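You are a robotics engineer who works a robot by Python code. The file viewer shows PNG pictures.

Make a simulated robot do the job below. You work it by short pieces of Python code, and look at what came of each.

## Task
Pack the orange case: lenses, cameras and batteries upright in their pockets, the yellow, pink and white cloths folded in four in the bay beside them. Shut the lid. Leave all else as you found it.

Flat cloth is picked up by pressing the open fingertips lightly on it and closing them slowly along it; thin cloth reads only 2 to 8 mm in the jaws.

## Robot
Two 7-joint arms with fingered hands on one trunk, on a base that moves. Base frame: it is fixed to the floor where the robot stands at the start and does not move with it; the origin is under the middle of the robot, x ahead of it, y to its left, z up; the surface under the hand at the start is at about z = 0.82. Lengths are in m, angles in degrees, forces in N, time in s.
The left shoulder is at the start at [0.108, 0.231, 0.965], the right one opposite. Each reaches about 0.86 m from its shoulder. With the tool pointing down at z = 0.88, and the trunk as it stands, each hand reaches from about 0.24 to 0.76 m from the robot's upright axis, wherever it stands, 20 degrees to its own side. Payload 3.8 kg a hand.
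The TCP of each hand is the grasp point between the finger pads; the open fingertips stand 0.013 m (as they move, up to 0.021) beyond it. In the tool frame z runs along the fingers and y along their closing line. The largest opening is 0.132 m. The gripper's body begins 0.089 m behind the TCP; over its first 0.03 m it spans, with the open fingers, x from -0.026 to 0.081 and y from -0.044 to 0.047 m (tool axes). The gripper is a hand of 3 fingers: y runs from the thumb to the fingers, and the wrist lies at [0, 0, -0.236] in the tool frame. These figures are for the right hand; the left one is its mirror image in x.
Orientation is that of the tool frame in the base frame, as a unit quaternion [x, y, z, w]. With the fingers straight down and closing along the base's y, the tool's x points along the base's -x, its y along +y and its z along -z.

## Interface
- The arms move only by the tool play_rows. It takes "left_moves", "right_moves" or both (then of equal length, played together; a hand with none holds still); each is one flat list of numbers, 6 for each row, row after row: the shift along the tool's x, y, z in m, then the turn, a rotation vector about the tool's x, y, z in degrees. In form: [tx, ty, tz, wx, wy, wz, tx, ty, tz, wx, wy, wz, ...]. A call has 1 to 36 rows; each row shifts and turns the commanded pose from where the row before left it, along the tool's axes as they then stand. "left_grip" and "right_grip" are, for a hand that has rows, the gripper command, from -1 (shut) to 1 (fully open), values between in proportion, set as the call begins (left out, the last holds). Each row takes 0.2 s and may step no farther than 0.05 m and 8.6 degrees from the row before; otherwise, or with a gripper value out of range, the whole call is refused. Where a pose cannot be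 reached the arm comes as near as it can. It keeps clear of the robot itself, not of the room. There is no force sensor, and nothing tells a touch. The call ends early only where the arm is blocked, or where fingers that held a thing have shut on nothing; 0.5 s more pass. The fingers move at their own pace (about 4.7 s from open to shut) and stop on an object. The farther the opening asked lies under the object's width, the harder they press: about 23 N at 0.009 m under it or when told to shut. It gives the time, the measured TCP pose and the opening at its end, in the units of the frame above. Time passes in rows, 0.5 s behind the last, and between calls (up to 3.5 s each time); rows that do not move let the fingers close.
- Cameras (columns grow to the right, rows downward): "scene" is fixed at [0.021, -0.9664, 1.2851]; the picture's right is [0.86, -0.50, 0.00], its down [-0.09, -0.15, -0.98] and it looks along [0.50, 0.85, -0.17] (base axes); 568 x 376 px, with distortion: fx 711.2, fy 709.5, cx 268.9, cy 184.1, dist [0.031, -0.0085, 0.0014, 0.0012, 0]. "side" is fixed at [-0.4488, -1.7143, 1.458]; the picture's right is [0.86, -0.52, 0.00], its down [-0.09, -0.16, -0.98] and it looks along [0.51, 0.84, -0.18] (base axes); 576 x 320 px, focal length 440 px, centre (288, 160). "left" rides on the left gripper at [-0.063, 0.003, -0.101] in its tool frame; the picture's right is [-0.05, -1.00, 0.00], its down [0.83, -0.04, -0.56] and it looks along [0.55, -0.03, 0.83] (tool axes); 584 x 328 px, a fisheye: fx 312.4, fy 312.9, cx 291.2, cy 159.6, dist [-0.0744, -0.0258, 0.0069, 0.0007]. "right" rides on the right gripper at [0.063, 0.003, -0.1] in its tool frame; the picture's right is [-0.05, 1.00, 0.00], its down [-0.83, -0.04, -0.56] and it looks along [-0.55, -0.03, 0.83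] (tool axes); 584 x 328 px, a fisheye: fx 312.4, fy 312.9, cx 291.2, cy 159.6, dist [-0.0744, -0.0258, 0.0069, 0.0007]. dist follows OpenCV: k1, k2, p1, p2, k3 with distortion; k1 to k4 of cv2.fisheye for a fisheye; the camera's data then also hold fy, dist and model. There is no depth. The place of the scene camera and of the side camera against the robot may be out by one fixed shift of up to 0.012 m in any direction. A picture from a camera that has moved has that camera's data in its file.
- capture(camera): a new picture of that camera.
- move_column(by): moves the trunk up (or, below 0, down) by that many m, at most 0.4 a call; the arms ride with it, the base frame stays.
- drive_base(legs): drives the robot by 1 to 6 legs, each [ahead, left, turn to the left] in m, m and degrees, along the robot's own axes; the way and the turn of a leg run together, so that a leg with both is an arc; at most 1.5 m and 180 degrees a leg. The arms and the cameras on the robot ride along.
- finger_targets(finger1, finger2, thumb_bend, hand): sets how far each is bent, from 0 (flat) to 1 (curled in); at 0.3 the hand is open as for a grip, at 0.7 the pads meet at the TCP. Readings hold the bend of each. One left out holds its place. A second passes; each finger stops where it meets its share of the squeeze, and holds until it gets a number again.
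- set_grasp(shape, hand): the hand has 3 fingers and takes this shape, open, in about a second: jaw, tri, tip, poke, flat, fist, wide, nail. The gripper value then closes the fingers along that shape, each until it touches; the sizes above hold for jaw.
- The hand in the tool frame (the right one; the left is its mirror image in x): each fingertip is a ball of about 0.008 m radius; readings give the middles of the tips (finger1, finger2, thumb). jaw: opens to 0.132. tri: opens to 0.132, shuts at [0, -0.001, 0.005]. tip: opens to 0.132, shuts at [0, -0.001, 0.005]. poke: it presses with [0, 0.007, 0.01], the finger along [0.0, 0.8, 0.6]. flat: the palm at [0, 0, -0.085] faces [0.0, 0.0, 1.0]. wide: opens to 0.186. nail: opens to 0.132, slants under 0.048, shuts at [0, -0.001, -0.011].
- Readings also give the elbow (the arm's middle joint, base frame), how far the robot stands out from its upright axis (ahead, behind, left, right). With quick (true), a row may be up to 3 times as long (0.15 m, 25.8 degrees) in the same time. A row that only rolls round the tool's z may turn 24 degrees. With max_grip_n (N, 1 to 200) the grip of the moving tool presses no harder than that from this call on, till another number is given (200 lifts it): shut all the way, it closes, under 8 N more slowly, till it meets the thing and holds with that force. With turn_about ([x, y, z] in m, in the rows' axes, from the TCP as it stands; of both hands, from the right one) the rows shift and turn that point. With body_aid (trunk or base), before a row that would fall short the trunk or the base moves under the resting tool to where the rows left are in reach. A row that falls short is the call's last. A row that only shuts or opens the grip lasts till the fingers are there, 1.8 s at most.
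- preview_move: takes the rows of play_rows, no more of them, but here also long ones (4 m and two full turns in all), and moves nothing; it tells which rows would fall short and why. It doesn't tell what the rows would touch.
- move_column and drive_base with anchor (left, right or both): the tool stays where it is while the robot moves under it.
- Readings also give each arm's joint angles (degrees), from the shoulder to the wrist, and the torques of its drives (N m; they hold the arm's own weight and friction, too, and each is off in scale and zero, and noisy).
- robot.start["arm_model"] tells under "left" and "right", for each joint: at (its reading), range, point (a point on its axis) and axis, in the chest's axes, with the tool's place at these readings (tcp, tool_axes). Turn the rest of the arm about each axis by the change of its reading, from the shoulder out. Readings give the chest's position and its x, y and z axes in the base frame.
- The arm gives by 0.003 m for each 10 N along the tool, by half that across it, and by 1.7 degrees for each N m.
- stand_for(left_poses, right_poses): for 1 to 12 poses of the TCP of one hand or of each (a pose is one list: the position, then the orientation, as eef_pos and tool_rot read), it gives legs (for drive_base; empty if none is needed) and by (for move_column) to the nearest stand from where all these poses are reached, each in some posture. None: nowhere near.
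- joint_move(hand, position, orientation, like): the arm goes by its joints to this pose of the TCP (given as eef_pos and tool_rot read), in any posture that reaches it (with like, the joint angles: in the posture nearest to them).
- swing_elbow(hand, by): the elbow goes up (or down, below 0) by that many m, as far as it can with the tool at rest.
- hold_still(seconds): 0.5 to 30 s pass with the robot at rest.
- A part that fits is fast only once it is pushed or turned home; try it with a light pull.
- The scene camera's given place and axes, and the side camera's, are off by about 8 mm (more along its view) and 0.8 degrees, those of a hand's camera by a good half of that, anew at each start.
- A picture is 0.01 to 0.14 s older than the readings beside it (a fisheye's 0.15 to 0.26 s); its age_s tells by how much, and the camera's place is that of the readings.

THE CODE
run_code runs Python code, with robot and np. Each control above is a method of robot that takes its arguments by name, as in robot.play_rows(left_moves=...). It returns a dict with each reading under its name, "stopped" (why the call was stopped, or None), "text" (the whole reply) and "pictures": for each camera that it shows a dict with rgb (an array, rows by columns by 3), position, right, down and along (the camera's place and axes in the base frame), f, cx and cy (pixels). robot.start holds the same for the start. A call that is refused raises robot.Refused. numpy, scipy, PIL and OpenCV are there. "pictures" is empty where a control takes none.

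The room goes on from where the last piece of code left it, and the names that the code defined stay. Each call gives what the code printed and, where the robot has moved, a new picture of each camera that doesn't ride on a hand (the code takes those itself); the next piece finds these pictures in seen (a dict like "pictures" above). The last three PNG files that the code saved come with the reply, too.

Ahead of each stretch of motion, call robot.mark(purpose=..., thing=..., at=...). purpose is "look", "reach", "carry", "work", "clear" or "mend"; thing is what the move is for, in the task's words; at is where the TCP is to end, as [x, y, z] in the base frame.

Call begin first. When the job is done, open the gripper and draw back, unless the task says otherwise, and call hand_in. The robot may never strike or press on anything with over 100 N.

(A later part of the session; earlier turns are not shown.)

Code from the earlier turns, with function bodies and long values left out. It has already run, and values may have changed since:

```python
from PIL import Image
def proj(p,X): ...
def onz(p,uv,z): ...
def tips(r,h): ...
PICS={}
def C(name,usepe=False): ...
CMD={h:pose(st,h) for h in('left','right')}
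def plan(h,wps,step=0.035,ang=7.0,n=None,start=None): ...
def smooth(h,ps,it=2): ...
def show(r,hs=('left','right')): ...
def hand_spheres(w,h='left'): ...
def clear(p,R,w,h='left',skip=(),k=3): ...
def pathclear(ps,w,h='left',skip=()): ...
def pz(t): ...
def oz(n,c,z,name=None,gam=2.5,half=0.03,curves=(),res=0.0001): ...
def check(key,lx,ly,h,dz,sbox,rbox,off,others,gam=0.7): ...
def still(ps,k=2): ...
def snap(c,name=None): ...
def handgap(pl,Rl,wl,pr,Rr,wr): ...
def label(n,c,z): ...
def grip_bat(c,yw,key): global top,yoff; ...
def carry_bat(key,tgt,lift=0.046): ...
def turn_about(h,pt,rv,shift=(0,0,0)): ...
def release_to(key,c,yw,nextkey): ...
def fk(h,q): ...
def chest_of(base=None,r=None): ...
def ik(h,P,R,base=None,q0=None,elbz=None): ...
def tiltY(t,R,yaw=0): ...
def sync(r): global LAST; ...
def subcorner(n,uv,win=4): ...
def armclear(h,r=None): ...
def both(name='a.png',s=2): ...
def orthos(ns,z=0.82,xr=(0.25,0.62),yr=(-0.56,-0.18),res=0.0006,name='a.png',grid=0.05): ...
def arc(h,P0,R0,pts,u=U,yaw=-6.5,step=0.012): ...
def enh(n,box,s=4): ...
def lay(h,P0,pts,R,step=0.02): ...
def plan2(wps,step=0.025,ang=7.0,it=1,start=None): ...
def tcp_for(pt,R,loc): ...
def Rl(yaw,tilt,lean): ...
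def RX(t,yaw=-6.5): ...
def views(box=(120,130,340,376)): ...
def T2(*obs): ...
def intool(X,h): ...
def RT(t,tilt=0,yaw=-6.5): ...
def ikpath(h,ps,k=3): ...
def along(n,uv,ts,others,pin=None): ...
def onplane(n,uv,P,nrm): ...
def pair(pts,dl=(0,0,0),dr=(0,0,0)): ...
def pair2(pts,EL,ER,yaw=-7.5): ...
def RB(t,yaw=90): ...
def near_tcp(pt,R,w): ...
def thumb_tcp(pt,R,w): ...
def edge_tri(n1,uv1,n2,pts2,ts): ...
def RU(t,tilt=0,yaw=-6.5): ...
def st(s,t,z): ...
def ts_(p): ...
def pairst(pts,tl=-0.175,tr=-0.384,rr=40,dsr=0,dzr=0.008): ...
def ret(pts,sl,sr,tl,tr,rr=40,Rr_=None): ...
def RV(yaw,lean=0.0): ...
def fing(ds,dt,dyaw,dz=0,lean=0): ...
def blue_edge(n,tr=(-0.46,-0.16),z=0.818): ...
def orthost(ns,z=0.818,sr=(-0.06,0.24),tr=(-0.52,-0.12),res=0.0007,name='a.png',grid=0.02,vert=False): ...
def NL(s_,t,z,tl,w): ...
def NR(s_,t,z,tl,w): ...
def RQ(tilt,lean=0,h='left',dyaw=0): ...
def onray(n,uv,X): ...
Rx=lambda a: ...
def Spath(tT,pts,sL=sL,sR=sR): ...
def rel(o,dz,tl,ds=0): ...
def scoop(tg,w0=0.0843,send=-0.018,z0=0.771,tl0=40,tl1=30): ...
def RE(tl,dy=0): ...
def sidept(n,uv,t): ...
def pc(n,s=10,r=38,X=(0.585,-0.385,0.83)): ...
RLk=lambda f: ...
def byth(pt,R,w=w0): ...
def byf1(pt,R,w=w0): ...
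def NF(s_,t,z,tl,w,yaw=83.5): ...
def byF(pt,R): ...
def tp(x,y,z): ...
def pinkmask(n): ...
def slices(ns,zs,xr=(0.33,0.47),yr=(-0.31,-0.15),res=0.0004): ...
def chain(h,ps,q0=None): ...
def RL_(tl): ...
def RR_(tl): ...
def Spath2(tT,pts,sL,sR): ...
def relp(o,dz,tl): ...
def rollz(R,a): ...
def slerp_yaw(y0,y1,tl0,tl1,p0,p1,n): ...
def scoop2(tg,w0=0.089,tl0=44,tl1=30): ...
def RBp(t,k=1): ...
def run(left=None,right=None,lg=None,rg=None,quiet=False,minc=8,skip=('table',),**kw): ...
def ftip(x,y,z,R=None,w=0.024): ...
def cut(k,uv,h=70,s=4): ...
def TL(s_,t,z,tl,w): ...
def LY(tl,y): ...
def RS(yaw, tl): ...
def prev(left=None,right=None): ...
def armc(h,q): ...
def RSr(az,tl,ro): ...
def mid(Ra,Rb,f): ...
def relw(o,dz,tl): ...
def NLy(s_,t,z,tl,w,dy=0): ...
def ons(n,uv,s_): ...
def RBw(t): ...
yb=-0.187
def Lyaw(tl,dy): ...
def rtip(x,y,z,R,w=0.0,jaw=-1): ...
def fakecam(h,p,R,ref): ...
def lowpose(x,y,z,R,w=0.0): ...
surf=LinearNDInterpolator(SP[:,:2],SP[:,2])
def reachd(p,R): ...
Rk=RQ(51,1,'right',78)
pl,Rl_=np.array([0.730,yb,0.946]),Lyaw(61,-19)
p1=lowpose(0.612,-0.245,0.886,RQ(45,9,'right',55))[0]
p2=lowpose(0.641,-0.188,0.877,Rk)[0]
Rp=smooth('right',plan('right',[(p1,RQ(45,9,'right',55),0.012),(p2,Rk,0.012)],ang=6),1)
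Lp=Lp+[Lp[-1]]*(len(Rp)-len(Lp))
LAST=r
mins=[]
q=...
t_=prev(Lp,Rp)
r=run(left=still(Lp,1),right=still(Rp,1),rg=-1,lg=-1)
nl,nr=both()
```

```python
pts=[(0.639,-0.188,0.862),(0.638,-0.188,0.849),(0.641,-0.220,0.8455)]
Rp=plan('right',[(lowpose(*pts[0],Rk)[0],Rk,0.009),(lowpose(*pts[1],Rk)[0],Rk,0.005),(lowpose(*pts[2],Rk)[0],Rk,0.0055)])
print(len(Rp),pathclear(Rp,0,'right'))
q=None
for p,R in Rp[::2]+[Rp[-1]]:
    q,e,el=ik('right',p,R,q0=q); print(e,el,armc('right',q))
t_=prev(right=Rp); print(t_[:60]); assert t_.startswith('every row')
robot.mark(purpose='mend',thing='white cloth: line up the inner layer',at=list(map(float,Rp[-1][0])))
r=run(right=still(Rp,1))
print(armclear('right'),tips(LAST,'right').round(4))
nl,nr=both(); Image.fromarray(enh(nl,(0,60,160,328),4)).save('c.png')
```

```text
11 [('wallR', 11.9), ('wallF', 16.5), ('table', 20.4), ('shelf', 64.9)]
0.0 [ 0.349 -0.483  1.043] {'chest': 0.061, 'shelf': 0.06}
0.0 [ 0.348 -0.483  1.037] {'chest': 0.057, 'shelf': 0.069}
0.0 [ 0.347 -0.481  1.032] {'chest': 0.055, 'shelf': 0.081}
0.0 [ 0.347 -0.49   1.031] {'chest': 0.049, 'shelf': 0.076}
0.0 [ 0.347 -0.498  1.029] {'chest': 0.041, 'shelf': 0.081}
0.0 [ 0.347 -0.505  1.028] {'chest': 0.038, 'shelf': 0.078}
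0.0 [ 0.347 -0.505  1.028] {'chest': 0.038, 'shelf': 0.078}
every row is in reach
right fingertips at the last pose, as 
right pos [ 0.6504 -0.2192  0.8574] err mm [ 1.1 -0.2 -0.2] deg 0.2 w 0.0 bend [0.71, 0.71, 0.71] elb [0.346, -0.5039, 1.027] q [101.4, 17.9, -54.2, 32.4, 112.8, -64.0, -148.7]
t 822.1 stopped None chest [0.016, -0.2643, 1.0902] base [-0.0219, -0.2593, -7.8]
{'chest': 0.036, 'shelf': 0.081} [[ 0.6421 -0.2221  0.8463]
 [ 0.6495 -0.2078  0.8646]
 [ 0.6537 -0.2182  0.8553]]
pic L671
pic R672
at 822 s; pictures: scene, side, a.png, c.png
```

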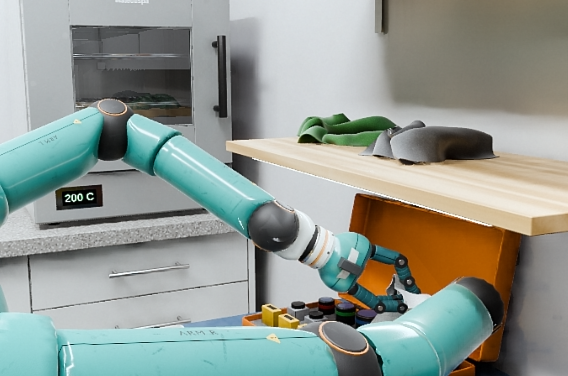

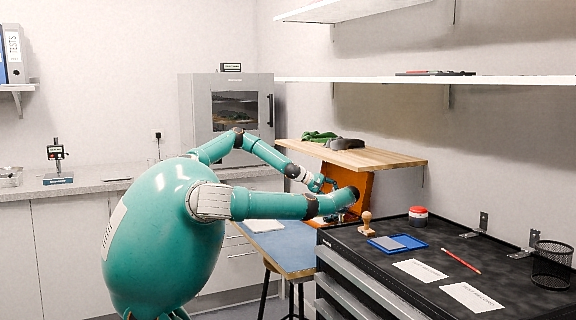

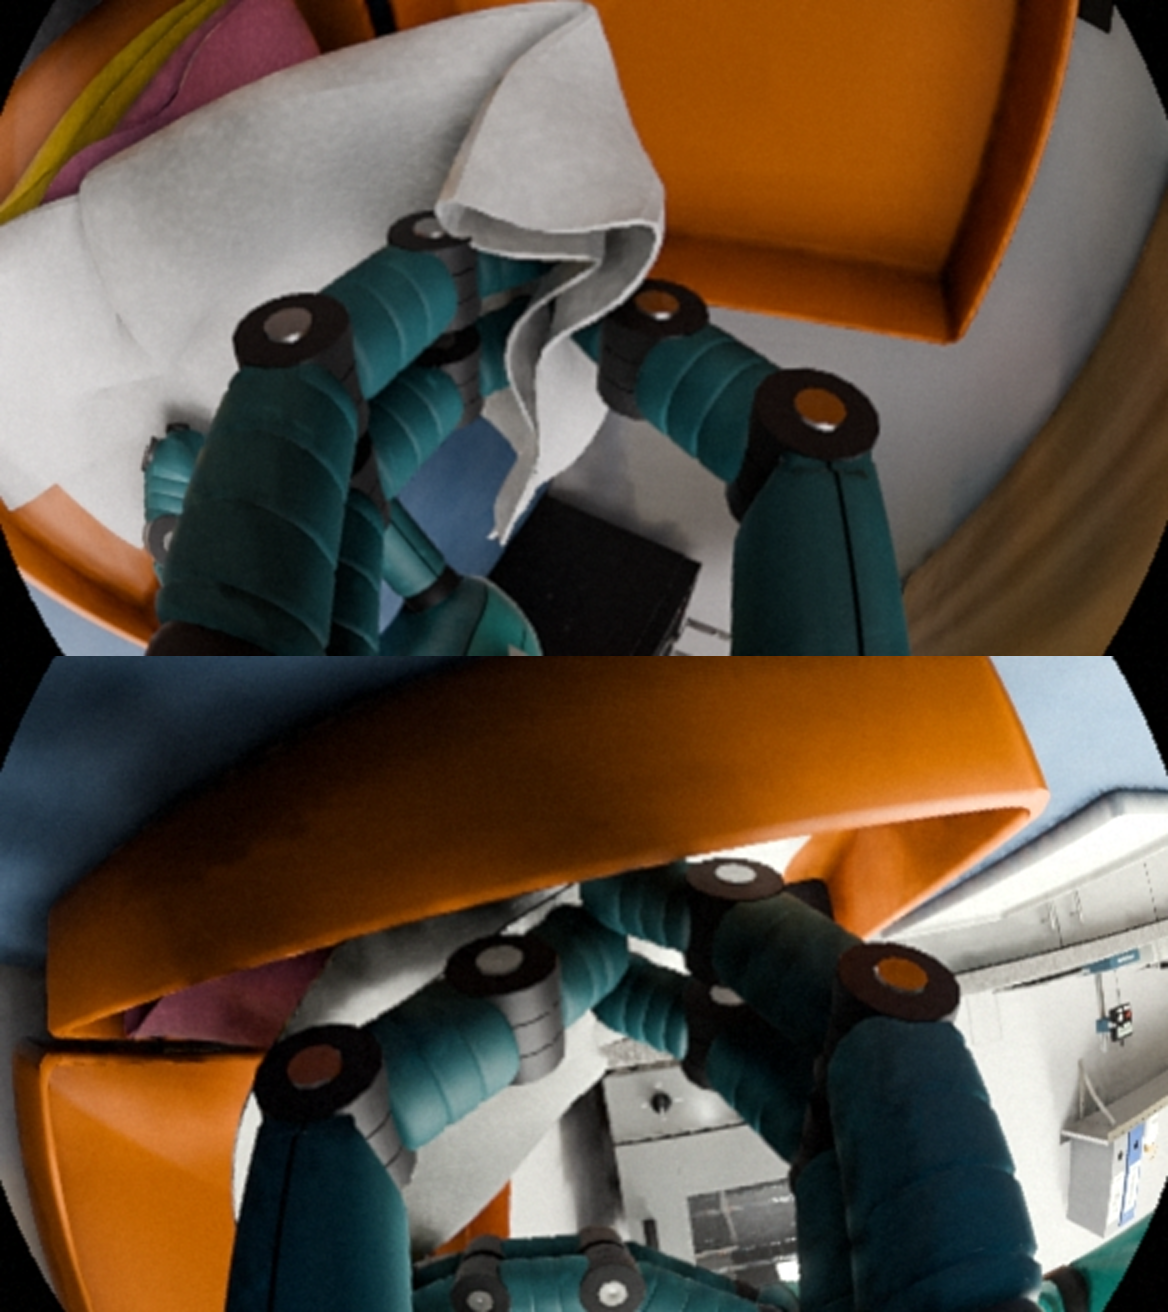

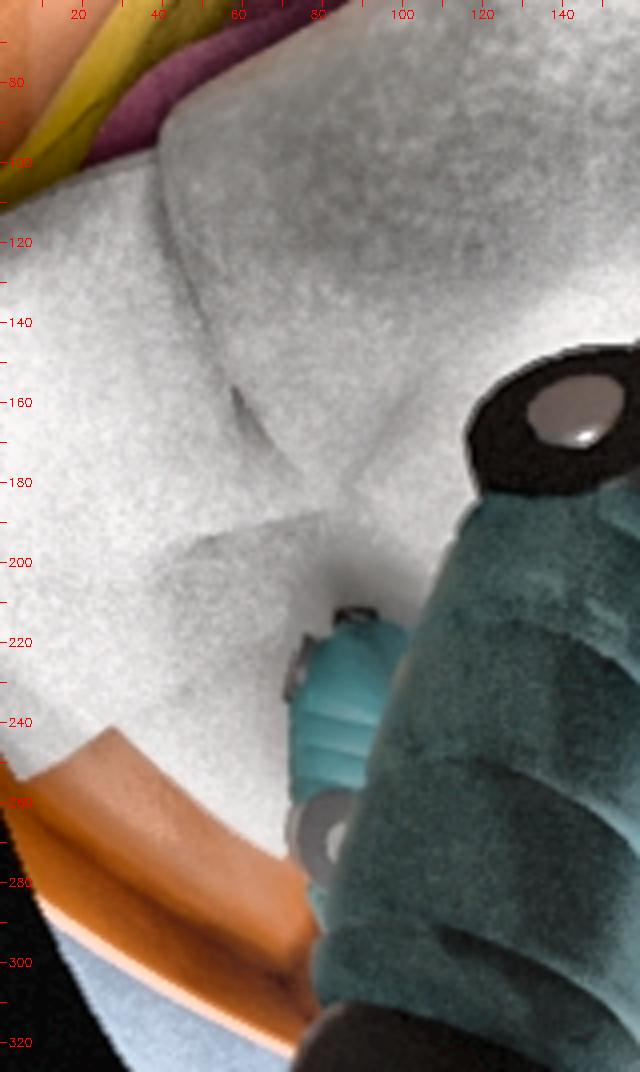

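```python
T=tips(LAST,'right'); print(proj(C('L671'),T).round(1), proj(C('R672'),T).round(1))
print(proj(C('L669'),tips(PICS['R670']['r'],'right')).round(1))
Image.fromarray(enh('L671',(40,170,130,290),9)).save('a.png')
Image.fromarray(enh('R672',(130,80,430,200),4)).save('b.png')
# free edge of the inner layer from the two right-hand pictures taken before the stroke
E670=[(250,2),(225,13),(200,27),(175,45),(150,66),(130,85),(110,105),(82,145),(74,175)]
E668=[(334,68),(318,80),(302,98),(290,116),(277,139),(267,158),(258,182),(254,205)]
Image.fromarray(enh('R668',(225,50,365,220),6)).save('c.png')
for uv in E668[1:]:
    edge_tri('R668',uv,'R670',E670,np.arange(0.12,0.3,0.0005))
```

```text
[[ 80.6 243.4]
 [ 85.7 238.4]
 [ 92.5 233.5]] [[316.7 109.3]
 [314.6 164.9]
 [293.6 141.7]]
[[ 71.1 246. ]
 [ 73.  240.8]
 [ 80.5 239.4]]
(318, 80) [ 0.6621 -0.1529  0.794 ] px 15.3 [264.  -4.]
(302, 98) [ 0.6812 -0.1633  0.8023] px 2.2 [228.   9.]
(290, 116) [ 0.6648 -0.2027  0.8337] px 0.0 [228.  12.]
(277, 139) [ 0.7047 -0.1909  0.8326] px 0.0 [165.  53.]
(267, 158) [ 0.7196 -0.1979  0.8437] px 0.0 [134.  81.]
(258, 182) [ 0.7421 -0.2012  0.8577] px 2.6 [102. 122.]
(254, 205) [ 0.752  -0.2078  0.8767] px 6.2 [ 84. 163.]
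at 822 s; pictures: a.png, b.png, c.png
```

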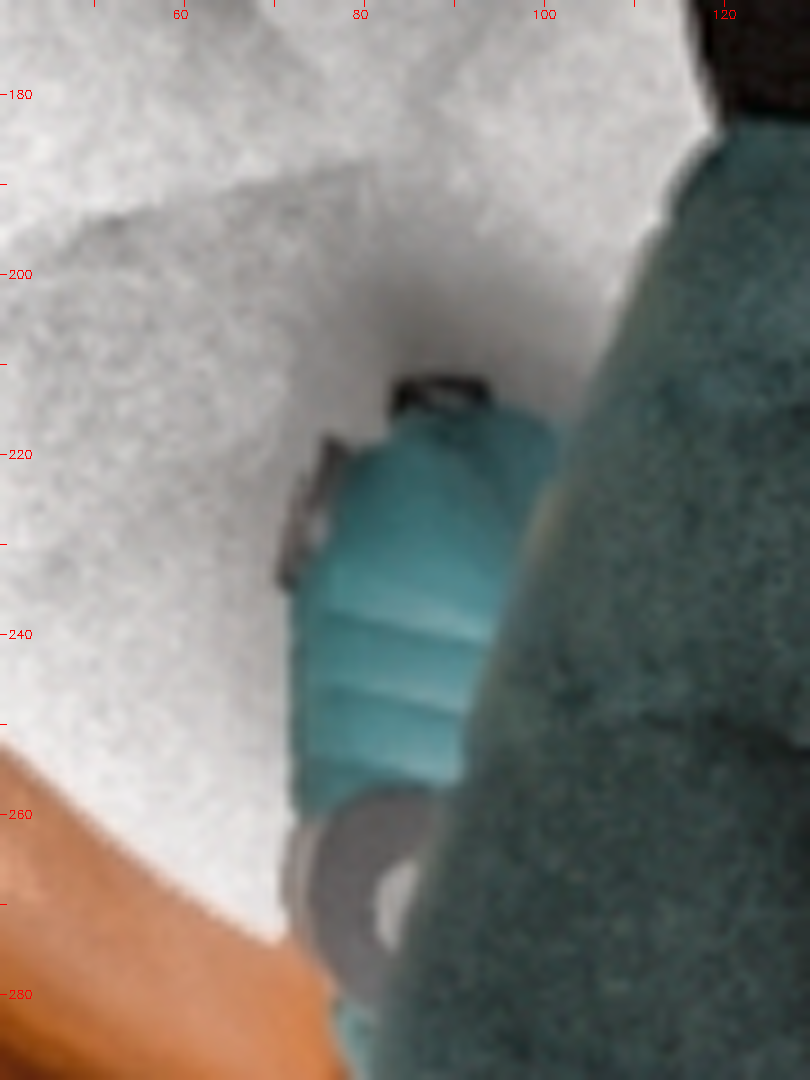

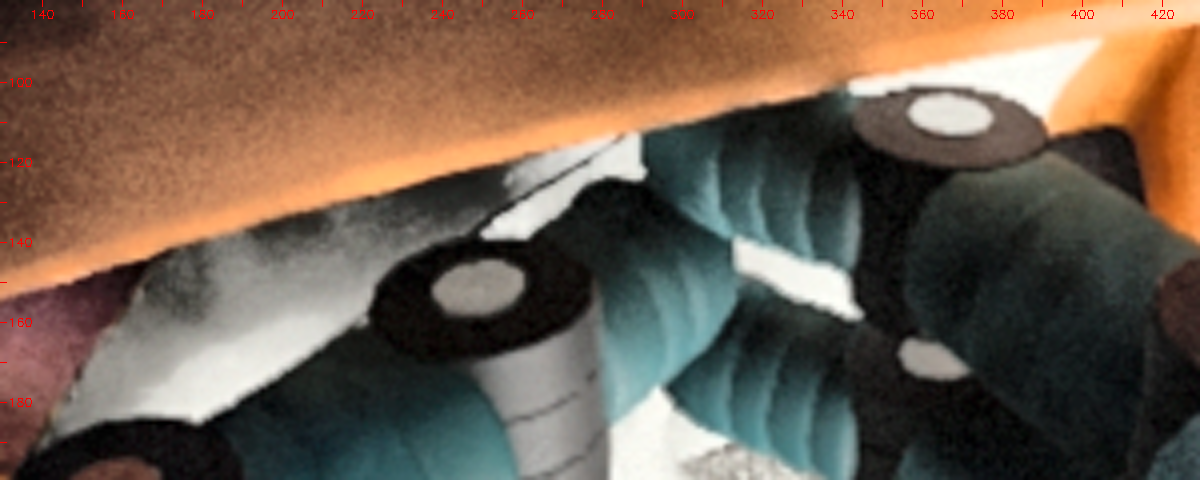

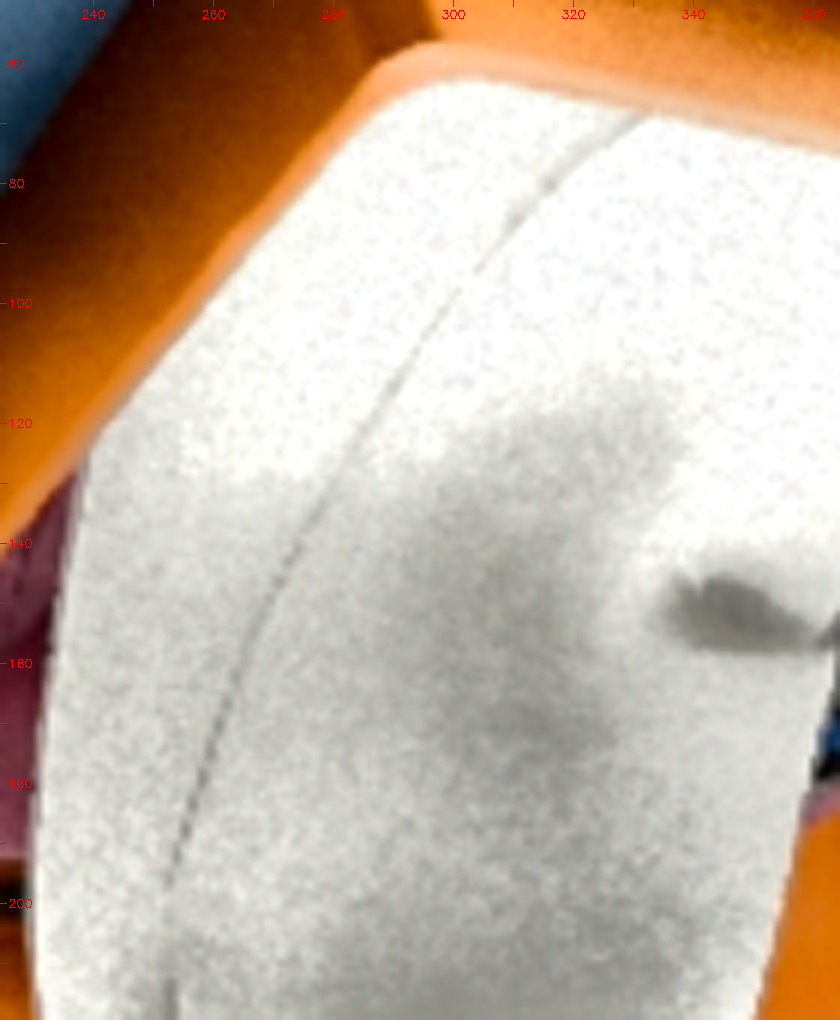

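```python
Rk2=RQ(45,1,'right',78)
pts=[(0.641,-0.215,0.860,RQ(49,1,'right',78),0.008),(0.642,-0.194,0.867,RQ(47,1,'right',78),0.011),(0.643,-0.186,0.856,Rk2,0.008),(0.643,-0.186,0.839,Rk2,0.0045)]
Rp=plan('right',[(lowpose(x,y,z,R)[0],R,s_) for x,y,z,R,s_ in pts])
end=(lowpose(0.645,-0.217,0.838,Rk2)[0],Rk2)
print(len(Rp),pathclear(Rp+[end],0,'right'),[round(handgap(*CMD['left'],0,p,R,0),3) for p,R in Rp])
q=None
for p,R in Rp[::3]+[Rp[-1],end]:
    q,e,el=ik('right',p,R,q0=q); print(e,el,armc('right',q))
t_=prev(right=Rp); print(t_[:60]); assert t_.startswith('every row') and min(handgap(*CMD['left'],0,p,R,0) for p,R in Rp)>0.014
r=run(right=still(Rp,1))
print(armclear('right'),tips(LAST,'right').round(4),r['right_joint torques'])
nl,nr=both(); Image.fromarray(np.hstack([enh('L671',(0,60,160,328),4),enh(nl,(0,60,160,328),4)])).save('c.png')
```

```text
11 [('wallR', 11.9), ('table', 13.0), ('wallF', 16.1), ('shelf', 55.2)] [0.05, 0.043, 0.039, 0.035, 0.027, 0.023, 0.021, 0.023, 0.025, 0.028, 0.03]
0.0 [ 0.348 -0.503  1.032] {'chest': 0.038, 'shelf': 0.076}
0.0 [ 0.349 -0.482  1.047] {'chest': 0.066, 'shelf': 0.053}
0.0 [ 0.345 -0.439  1.059] {'shelf': 0.048}
0.3 [ 0.342 -0.423  1.058] {'shelf': 0.063}
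0.6 [ 0.341 -0.423  1.056] {'shelf': 0.066}
0.0 [ 0.349 -0.473  1.048] {'chest': 0.072, 'shelf': 0.067}
every row is in reach
right fingertips at the last pose, as 
right pos [ 0.6502 -0.1841  0.8514] err mm [-1.3 -0.3  0.6] deg 0.3 w 0.0 bend [0.72, 0.72, 0.7] elb [0.3391, -0.4141, 1.06] q [110.7, 4.0, -60.0, 7.2, 116.9, -67.3, -155.4]
t 825.0 stopped None chest [0.0155, -0.264, 1.0917] base [-0.0219, -0.2593, -7.8]
{'shelf': 0.062} [[ 0.6445 -0.1884  0.8404]
 [ 0.6505 -0.1721  0.8571]
 [ 0.6479 -0.1825  0.8513]] [19.61, 4.4, 1.26, 2.29, 0.46, 0.1, 0.02]
pic L673
pic R674
at 825 s; pictures: scene, side, a.png, c.png
```

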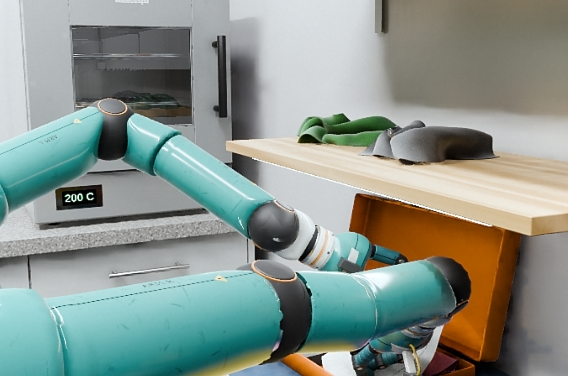

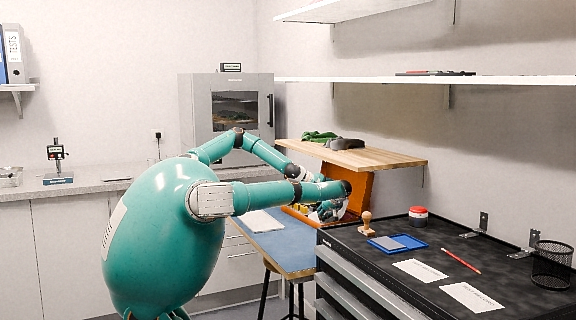

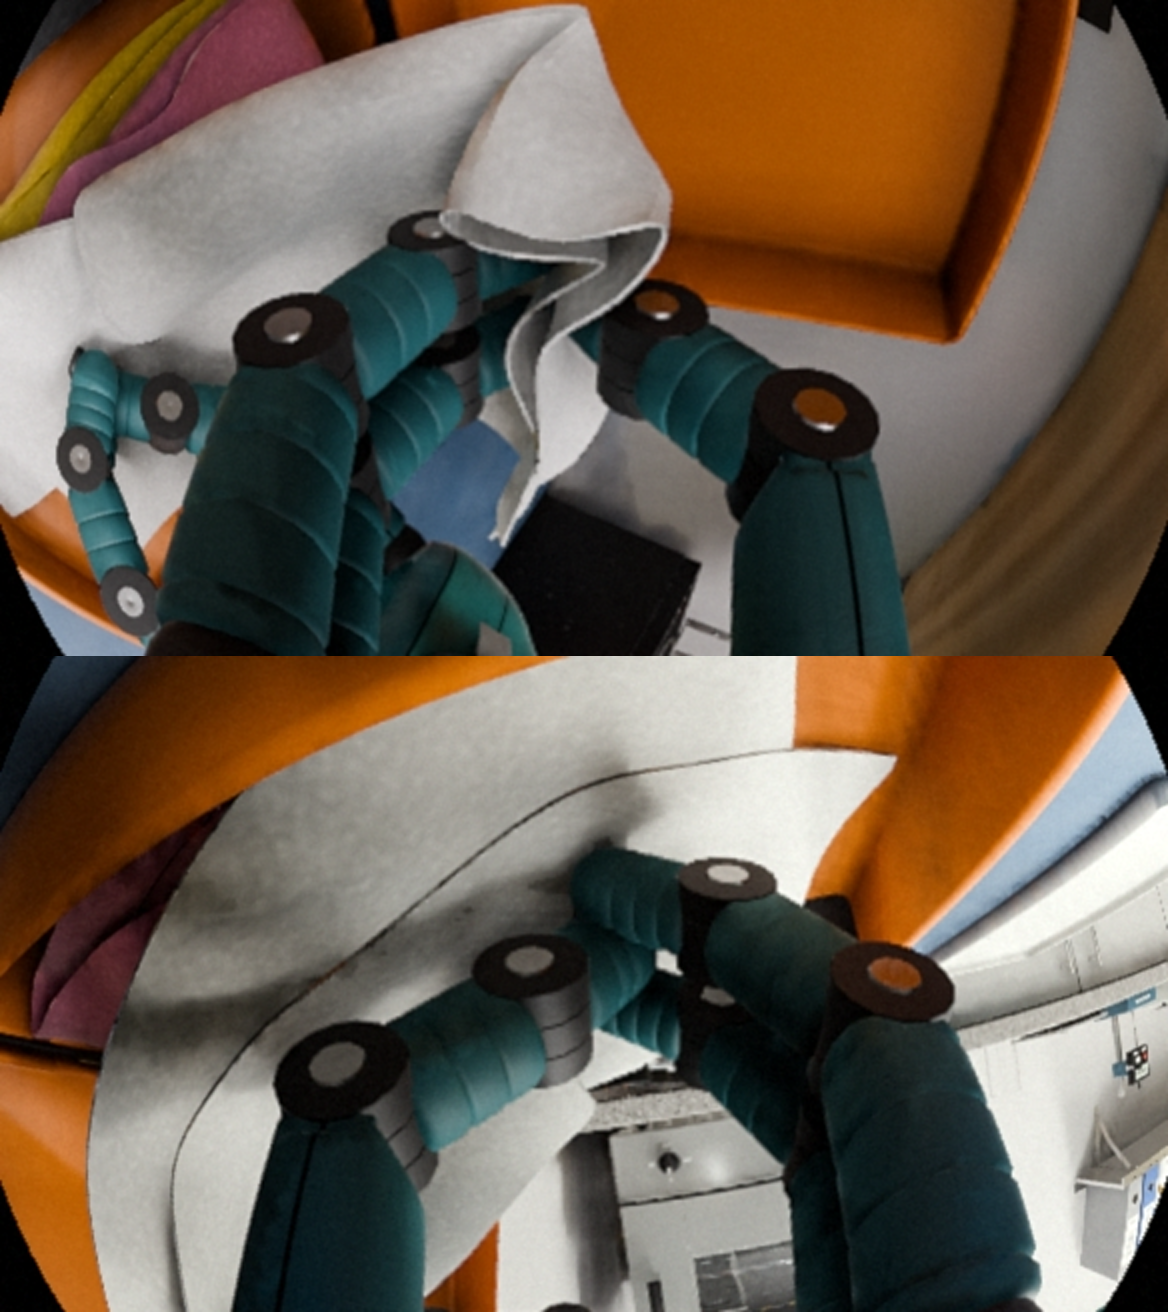

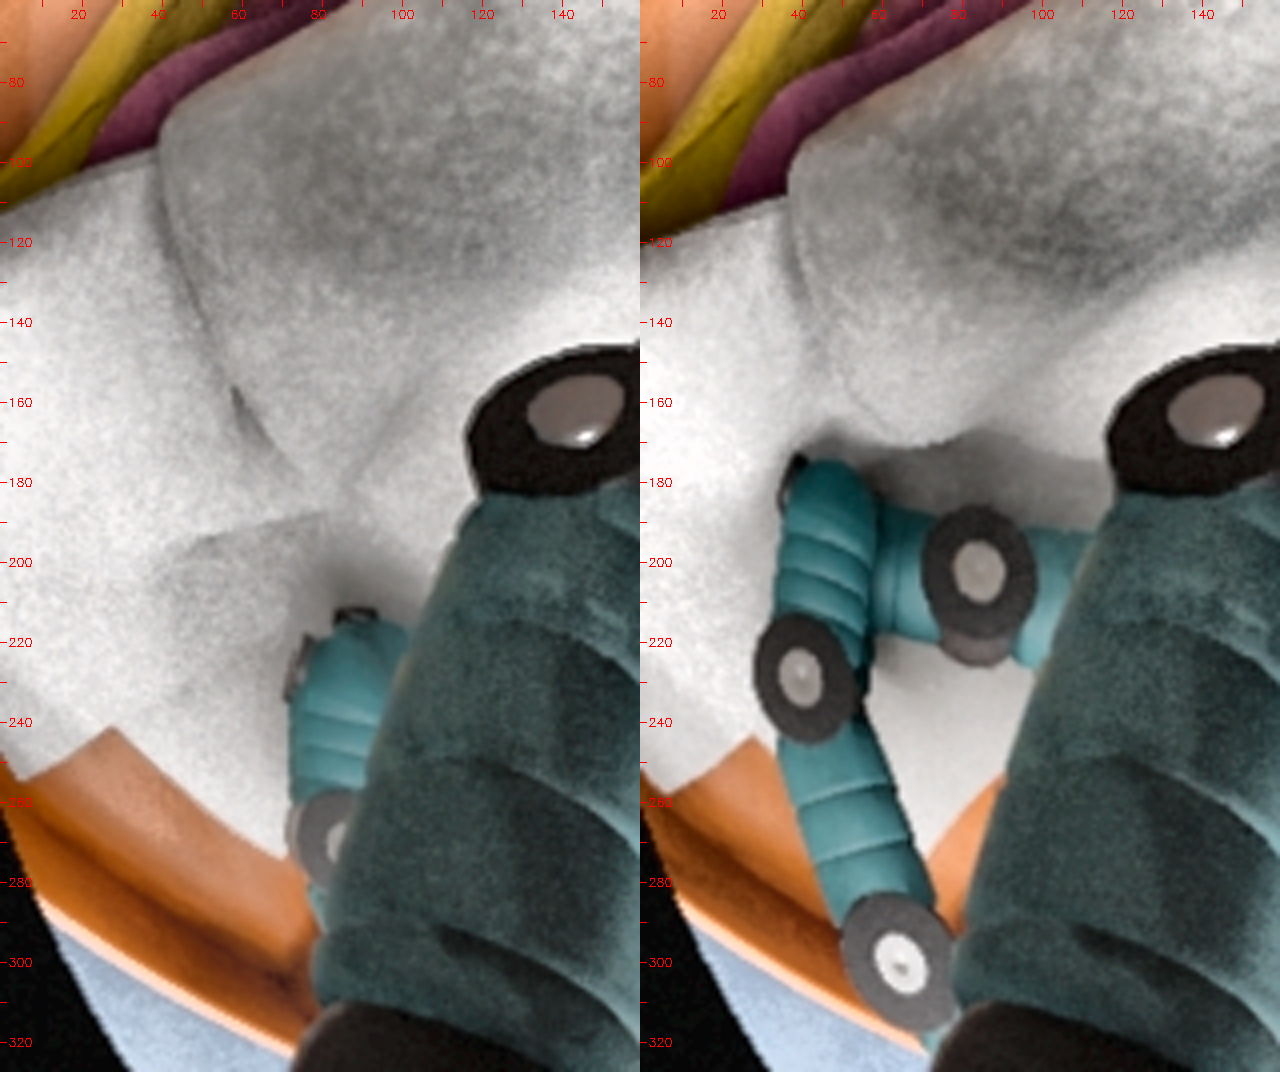

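```python
Rp=plan('right',[(lowpose(0.644,-0.204,0.8385,Rk2)[0],Rk2,0.0046)])
r=run(right=still(Rp,1))
print(armclear('right'),tips(LAST,'right').round(4))
nl,nr=both(); Image.fromarray(np.hstack([enh('L673',(0,60,160,328),4),enh(nl,(0,60,160,328),4)])).save('c.png')
```

```text
right pos [ 0.6533 -0.2019  0.8506] err mm [ 0.8 -0.1  0.3] deg 0.3 w 0.0 bend [0.72, 0.72, 0.7] elb [0.3451, -0.4508, 1.052] q [107.7, 10.3, -62.3, 18.1, 117.1, -65.6, -151.4]
t 829.0 stopped None chest [0.0154, -0.2642, 1.0928] base [-0.0219, -0.2593, -7.8]
{'chest': 0.091, 'shelf': 0.064} [[ 0.6476 -0.2062  0.8396]
 [ 0.6536 -0.1899  0.8563]
 [ 0.651  -0.2003  0.8505]]
pic L675
pic R676
at 829 s; pictures: scene, side, a.png, c.png
```

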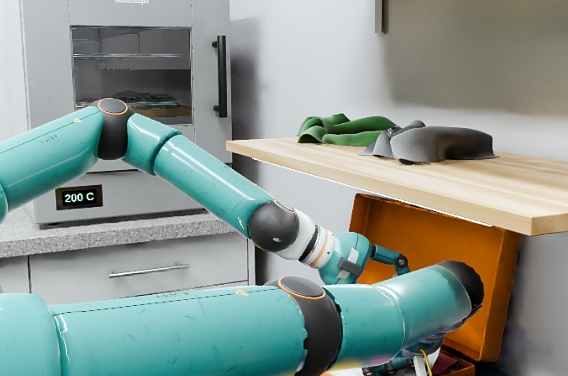

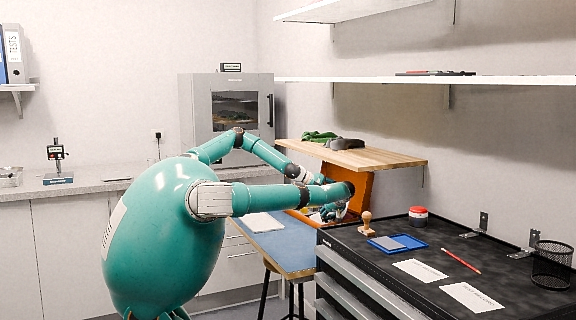

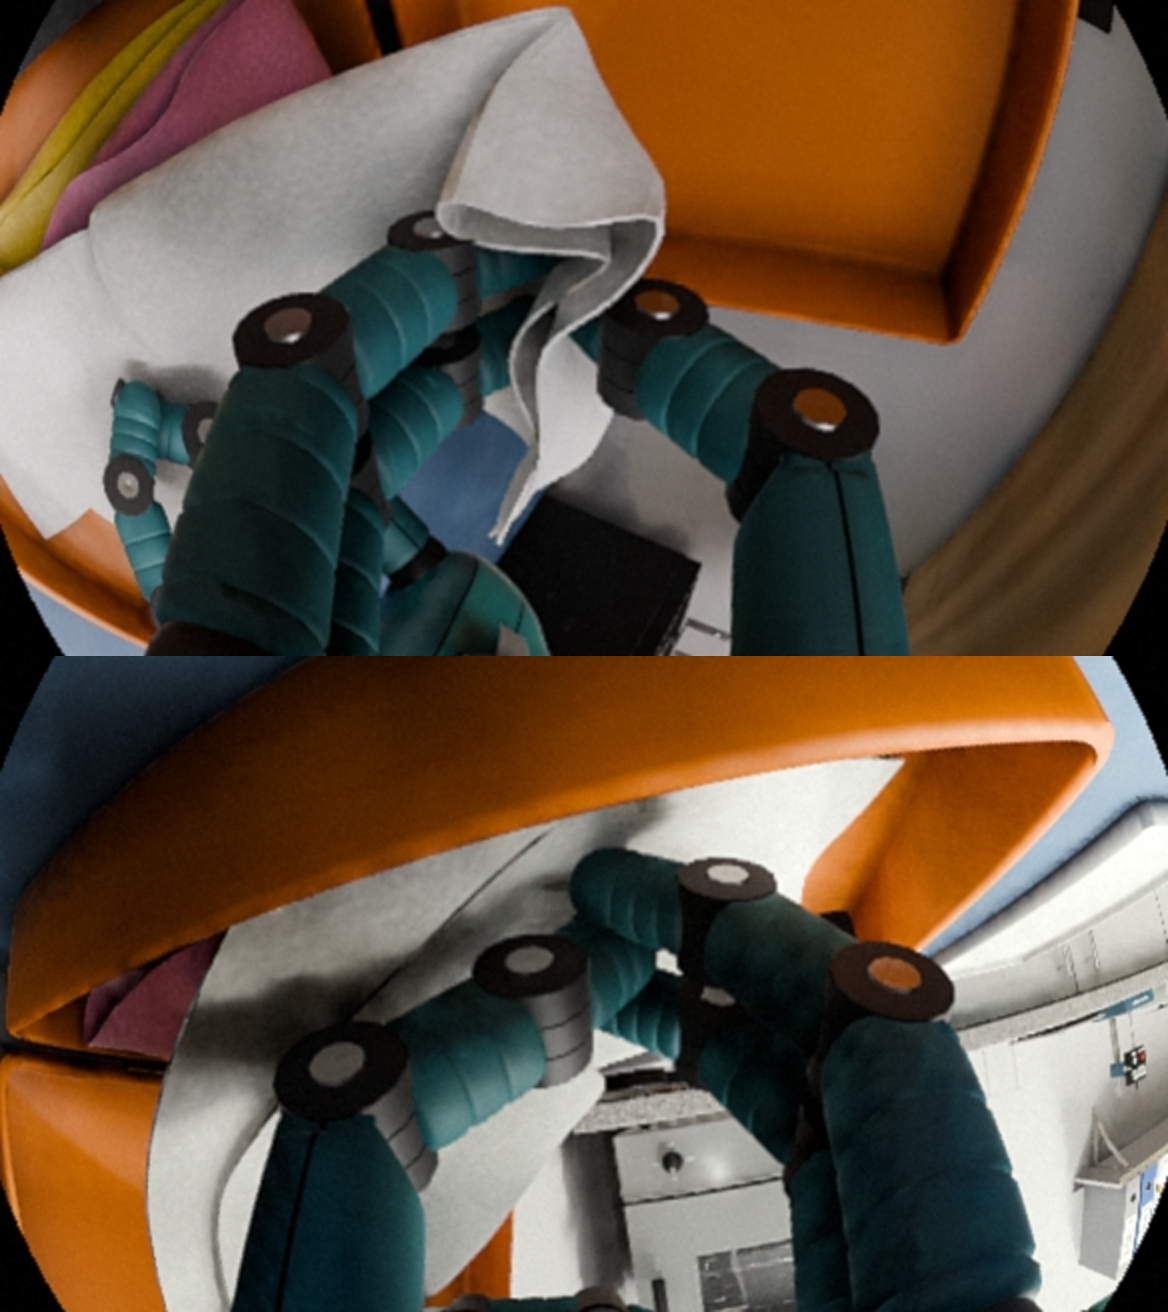

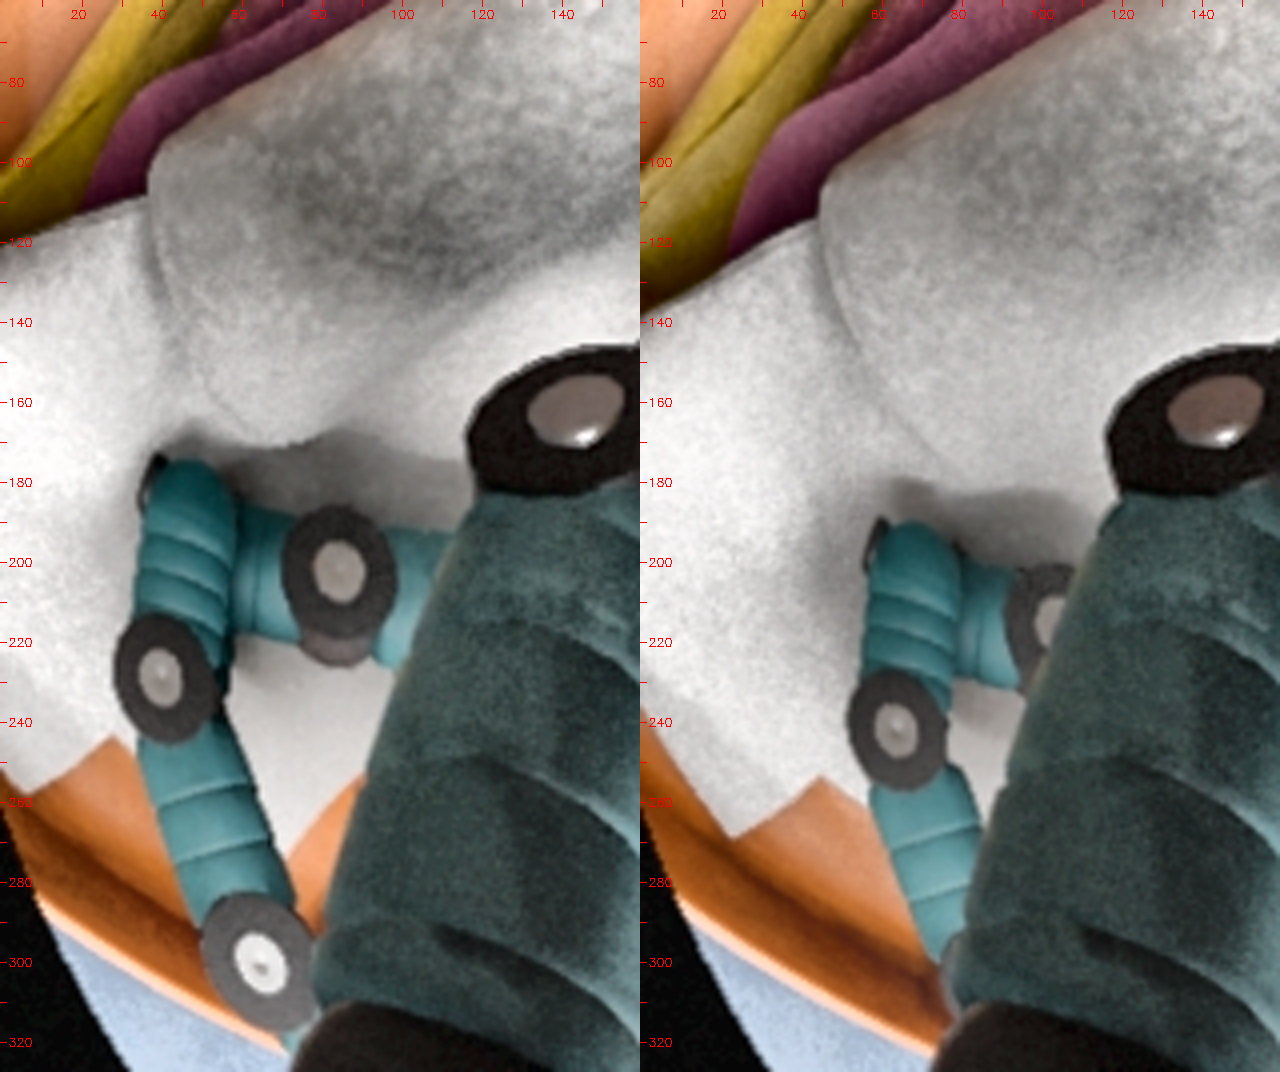

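```python
def zline(n,uvs,z): print(n,[onz(C(n),[uv],z)[0].round(3)[:2].tolist() for uv in uvs])
zline('R674',[(115,72),(90,118),(70,155),(53,200)],0.848)
zline('R676',[(115,137),(100,168),(88,198)],0.848)
zline('R674',[(397,2),(397,45)],0.828)
zline('L673',[(6,258),(28,244),(73,275),(88,255)],0.826)
zline('L675',[(23,269),(45,254),(56,262),(84,262),(88,255)],0.826)
zline('L673',[(0,119),(37,109)],0.86); zline('L675',[(0,138),(43,115)],0.86)
print('pink right edge'); zline('R674',[(16,188),(20,160),(60,105),(100,78)],0.84); zline('R676',[(42,194),(45,170),(90,145)],0.84)
Image.fromarray(np.vstack([enh('R674',(0,0,300,260),3),enh('R676',(0,40,300,300),3)])).save('a.png')
Image.fromarray(np.hstack([enh('L673',(0,0,180,140),4),enh('L675',(0,0,180,140),4)])).save('b.png')
```

```text
R674 [[0.665, -0.259], [0.686, -0.25], [0.718, -0.237], [0.826, -0.191]]
R676 [[0.694, -0.254], [0.727, -0.235], [0.799, -0.192]]
R674 [[0.608, -0.223], [0.608, -0.198]]
L673 [[0.59, -0.187], [0.612, -0.199], [0.613, -0.249], [0.635, -0.252]]
L675 [[0.592, -0.204], [0.614, -0.216], [0.614, -0.228], [0.628, -0.252], [0.635, -0.252]]
L673 [[0.657, -0.125], [0.676, -0.139]]
L675 [[0.652, -0.131], [0.677, -0.143]]
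pink right edge
R674 [[0.845, -0.221], [0.768, -0.244], [0.7, -0.253], [0.68, -0.252]]
R676 [[0.851, -0.209], [0.776, -0.241], [0.725, -0.241]]
at 829 s; pictures: a.png, b.png
```

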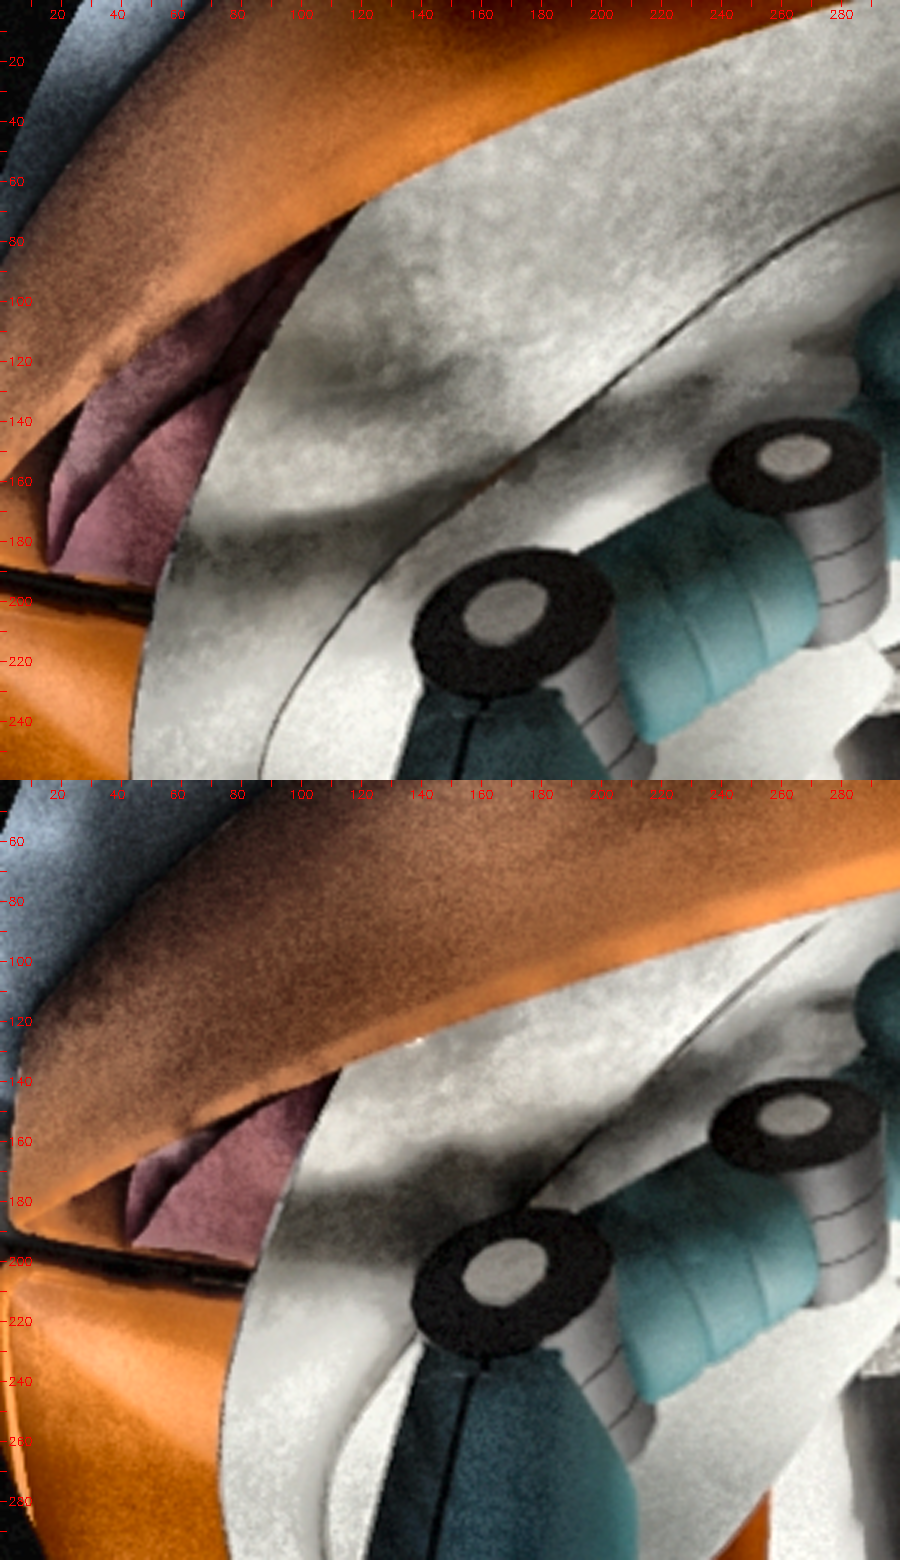

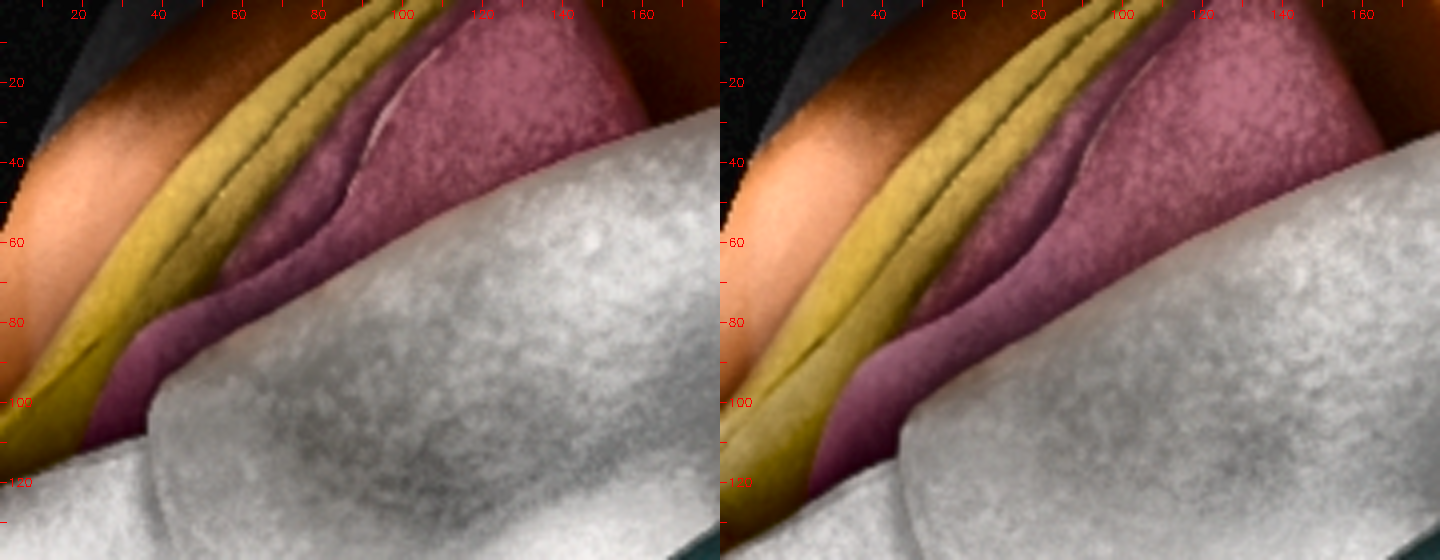

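```python
Rk3=RQ(43,2,'right',78)
Rp=plan('right',[(lowpose(0.646,-0.223,0.839,Rk3)[0],Rk3,0.0048)])
Rp2=plan('right',[(lowpose(0.646,-0.223,0.856,Rk3)[0],Rk3,0.006),(lowpose(0.635,-0.240,0.882,RQ(44,8,'right',68))[0],RQ(44,8,'right',68),0.012)],start=Rp[-1])
print(pathclear(Rp+Rp2,0,'right'),[round(handgap(*CMD['left'],0,p,R,0),3) for p,R in Rp+Rp2])
q=None
for p,R in (Rp+Rp2)[::2]+[Rp2[-1]]:
    q,e,el=ik('right',p,R,q0=q); print(e,el,armc('right',q))
t_=prev(right=Rp+Rp2); print(t_[:60]); assert t_.startswith('every row')
r=run(right=still(Rp,1)+still(Rp2,1))
print(armclear('right'),tips(LAST,'right').round(4))
nl,nr=both(); Image.fromarray(np.hstack([enh('L671',(0,60,160,328),4),enh(nl,(0,60,160,328),4)])).save('c.png')
```

```text
[('wallR', 11.7), ('table', 13.6), ('wallF', 17.6), ('shelf', 33.1)] [0.046, 0.049, 0.052, 0.054, 0.052, 0.05, 0.047, 0.045, 0.044, 0.045]
0.0 [ 0.347 -0.459  1.051] {'chest': 0.082, 'shelf': 0.066}
0.0 [ 0.348 -0.472  1.051] {'chest': 0.076, 'shelf': 0.06}
0.0 [ 0.349 -0.48   1.054] {'chest': 0.073, 'shelf': 0.056}
0.0 [ 0.35  -0.484  1.06 ] {'chest': 0.076, 'shelf': 0.044}
0.0 [ 0.349 -0.537  1.061] {'chest': 0.052, 'shelf': 0.033}
0.0 [ 0.347 -0.556  1.064] {'chest': 0.049, 'shelf': 0.035, 'stamp': 0.094}
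every row is in reach
right fingertips at the last pose, as 
right pos [ 0.6441 -0.2382  0.8932] err mm [ 0.4  0.6 -0.6] deg 0.1 w 0.0 bend [0.71, 0.71, 0.72] elb [0.3469, -0.554, 1.063] q [105.3, 28.7, -66.3, 51.8, 112.0, -57.3, -127.0]
t 834.3 stopped None chest [0.0156, -0.2641, 1.0925] base [-0.0219, -0.2593, -7.8]
{'chest': 0.05, 'shelf': 0.031, 'stamp': 0.095} [[ 0.6356 -0.2412  0.8823]
 [ 0.6447 -0.226   0.8983]
 [ 0.6468 -0.2379  0.892 ]]
pic L677
pic R678
at 834 s; pictures: scene, side, a.png, c.png
```

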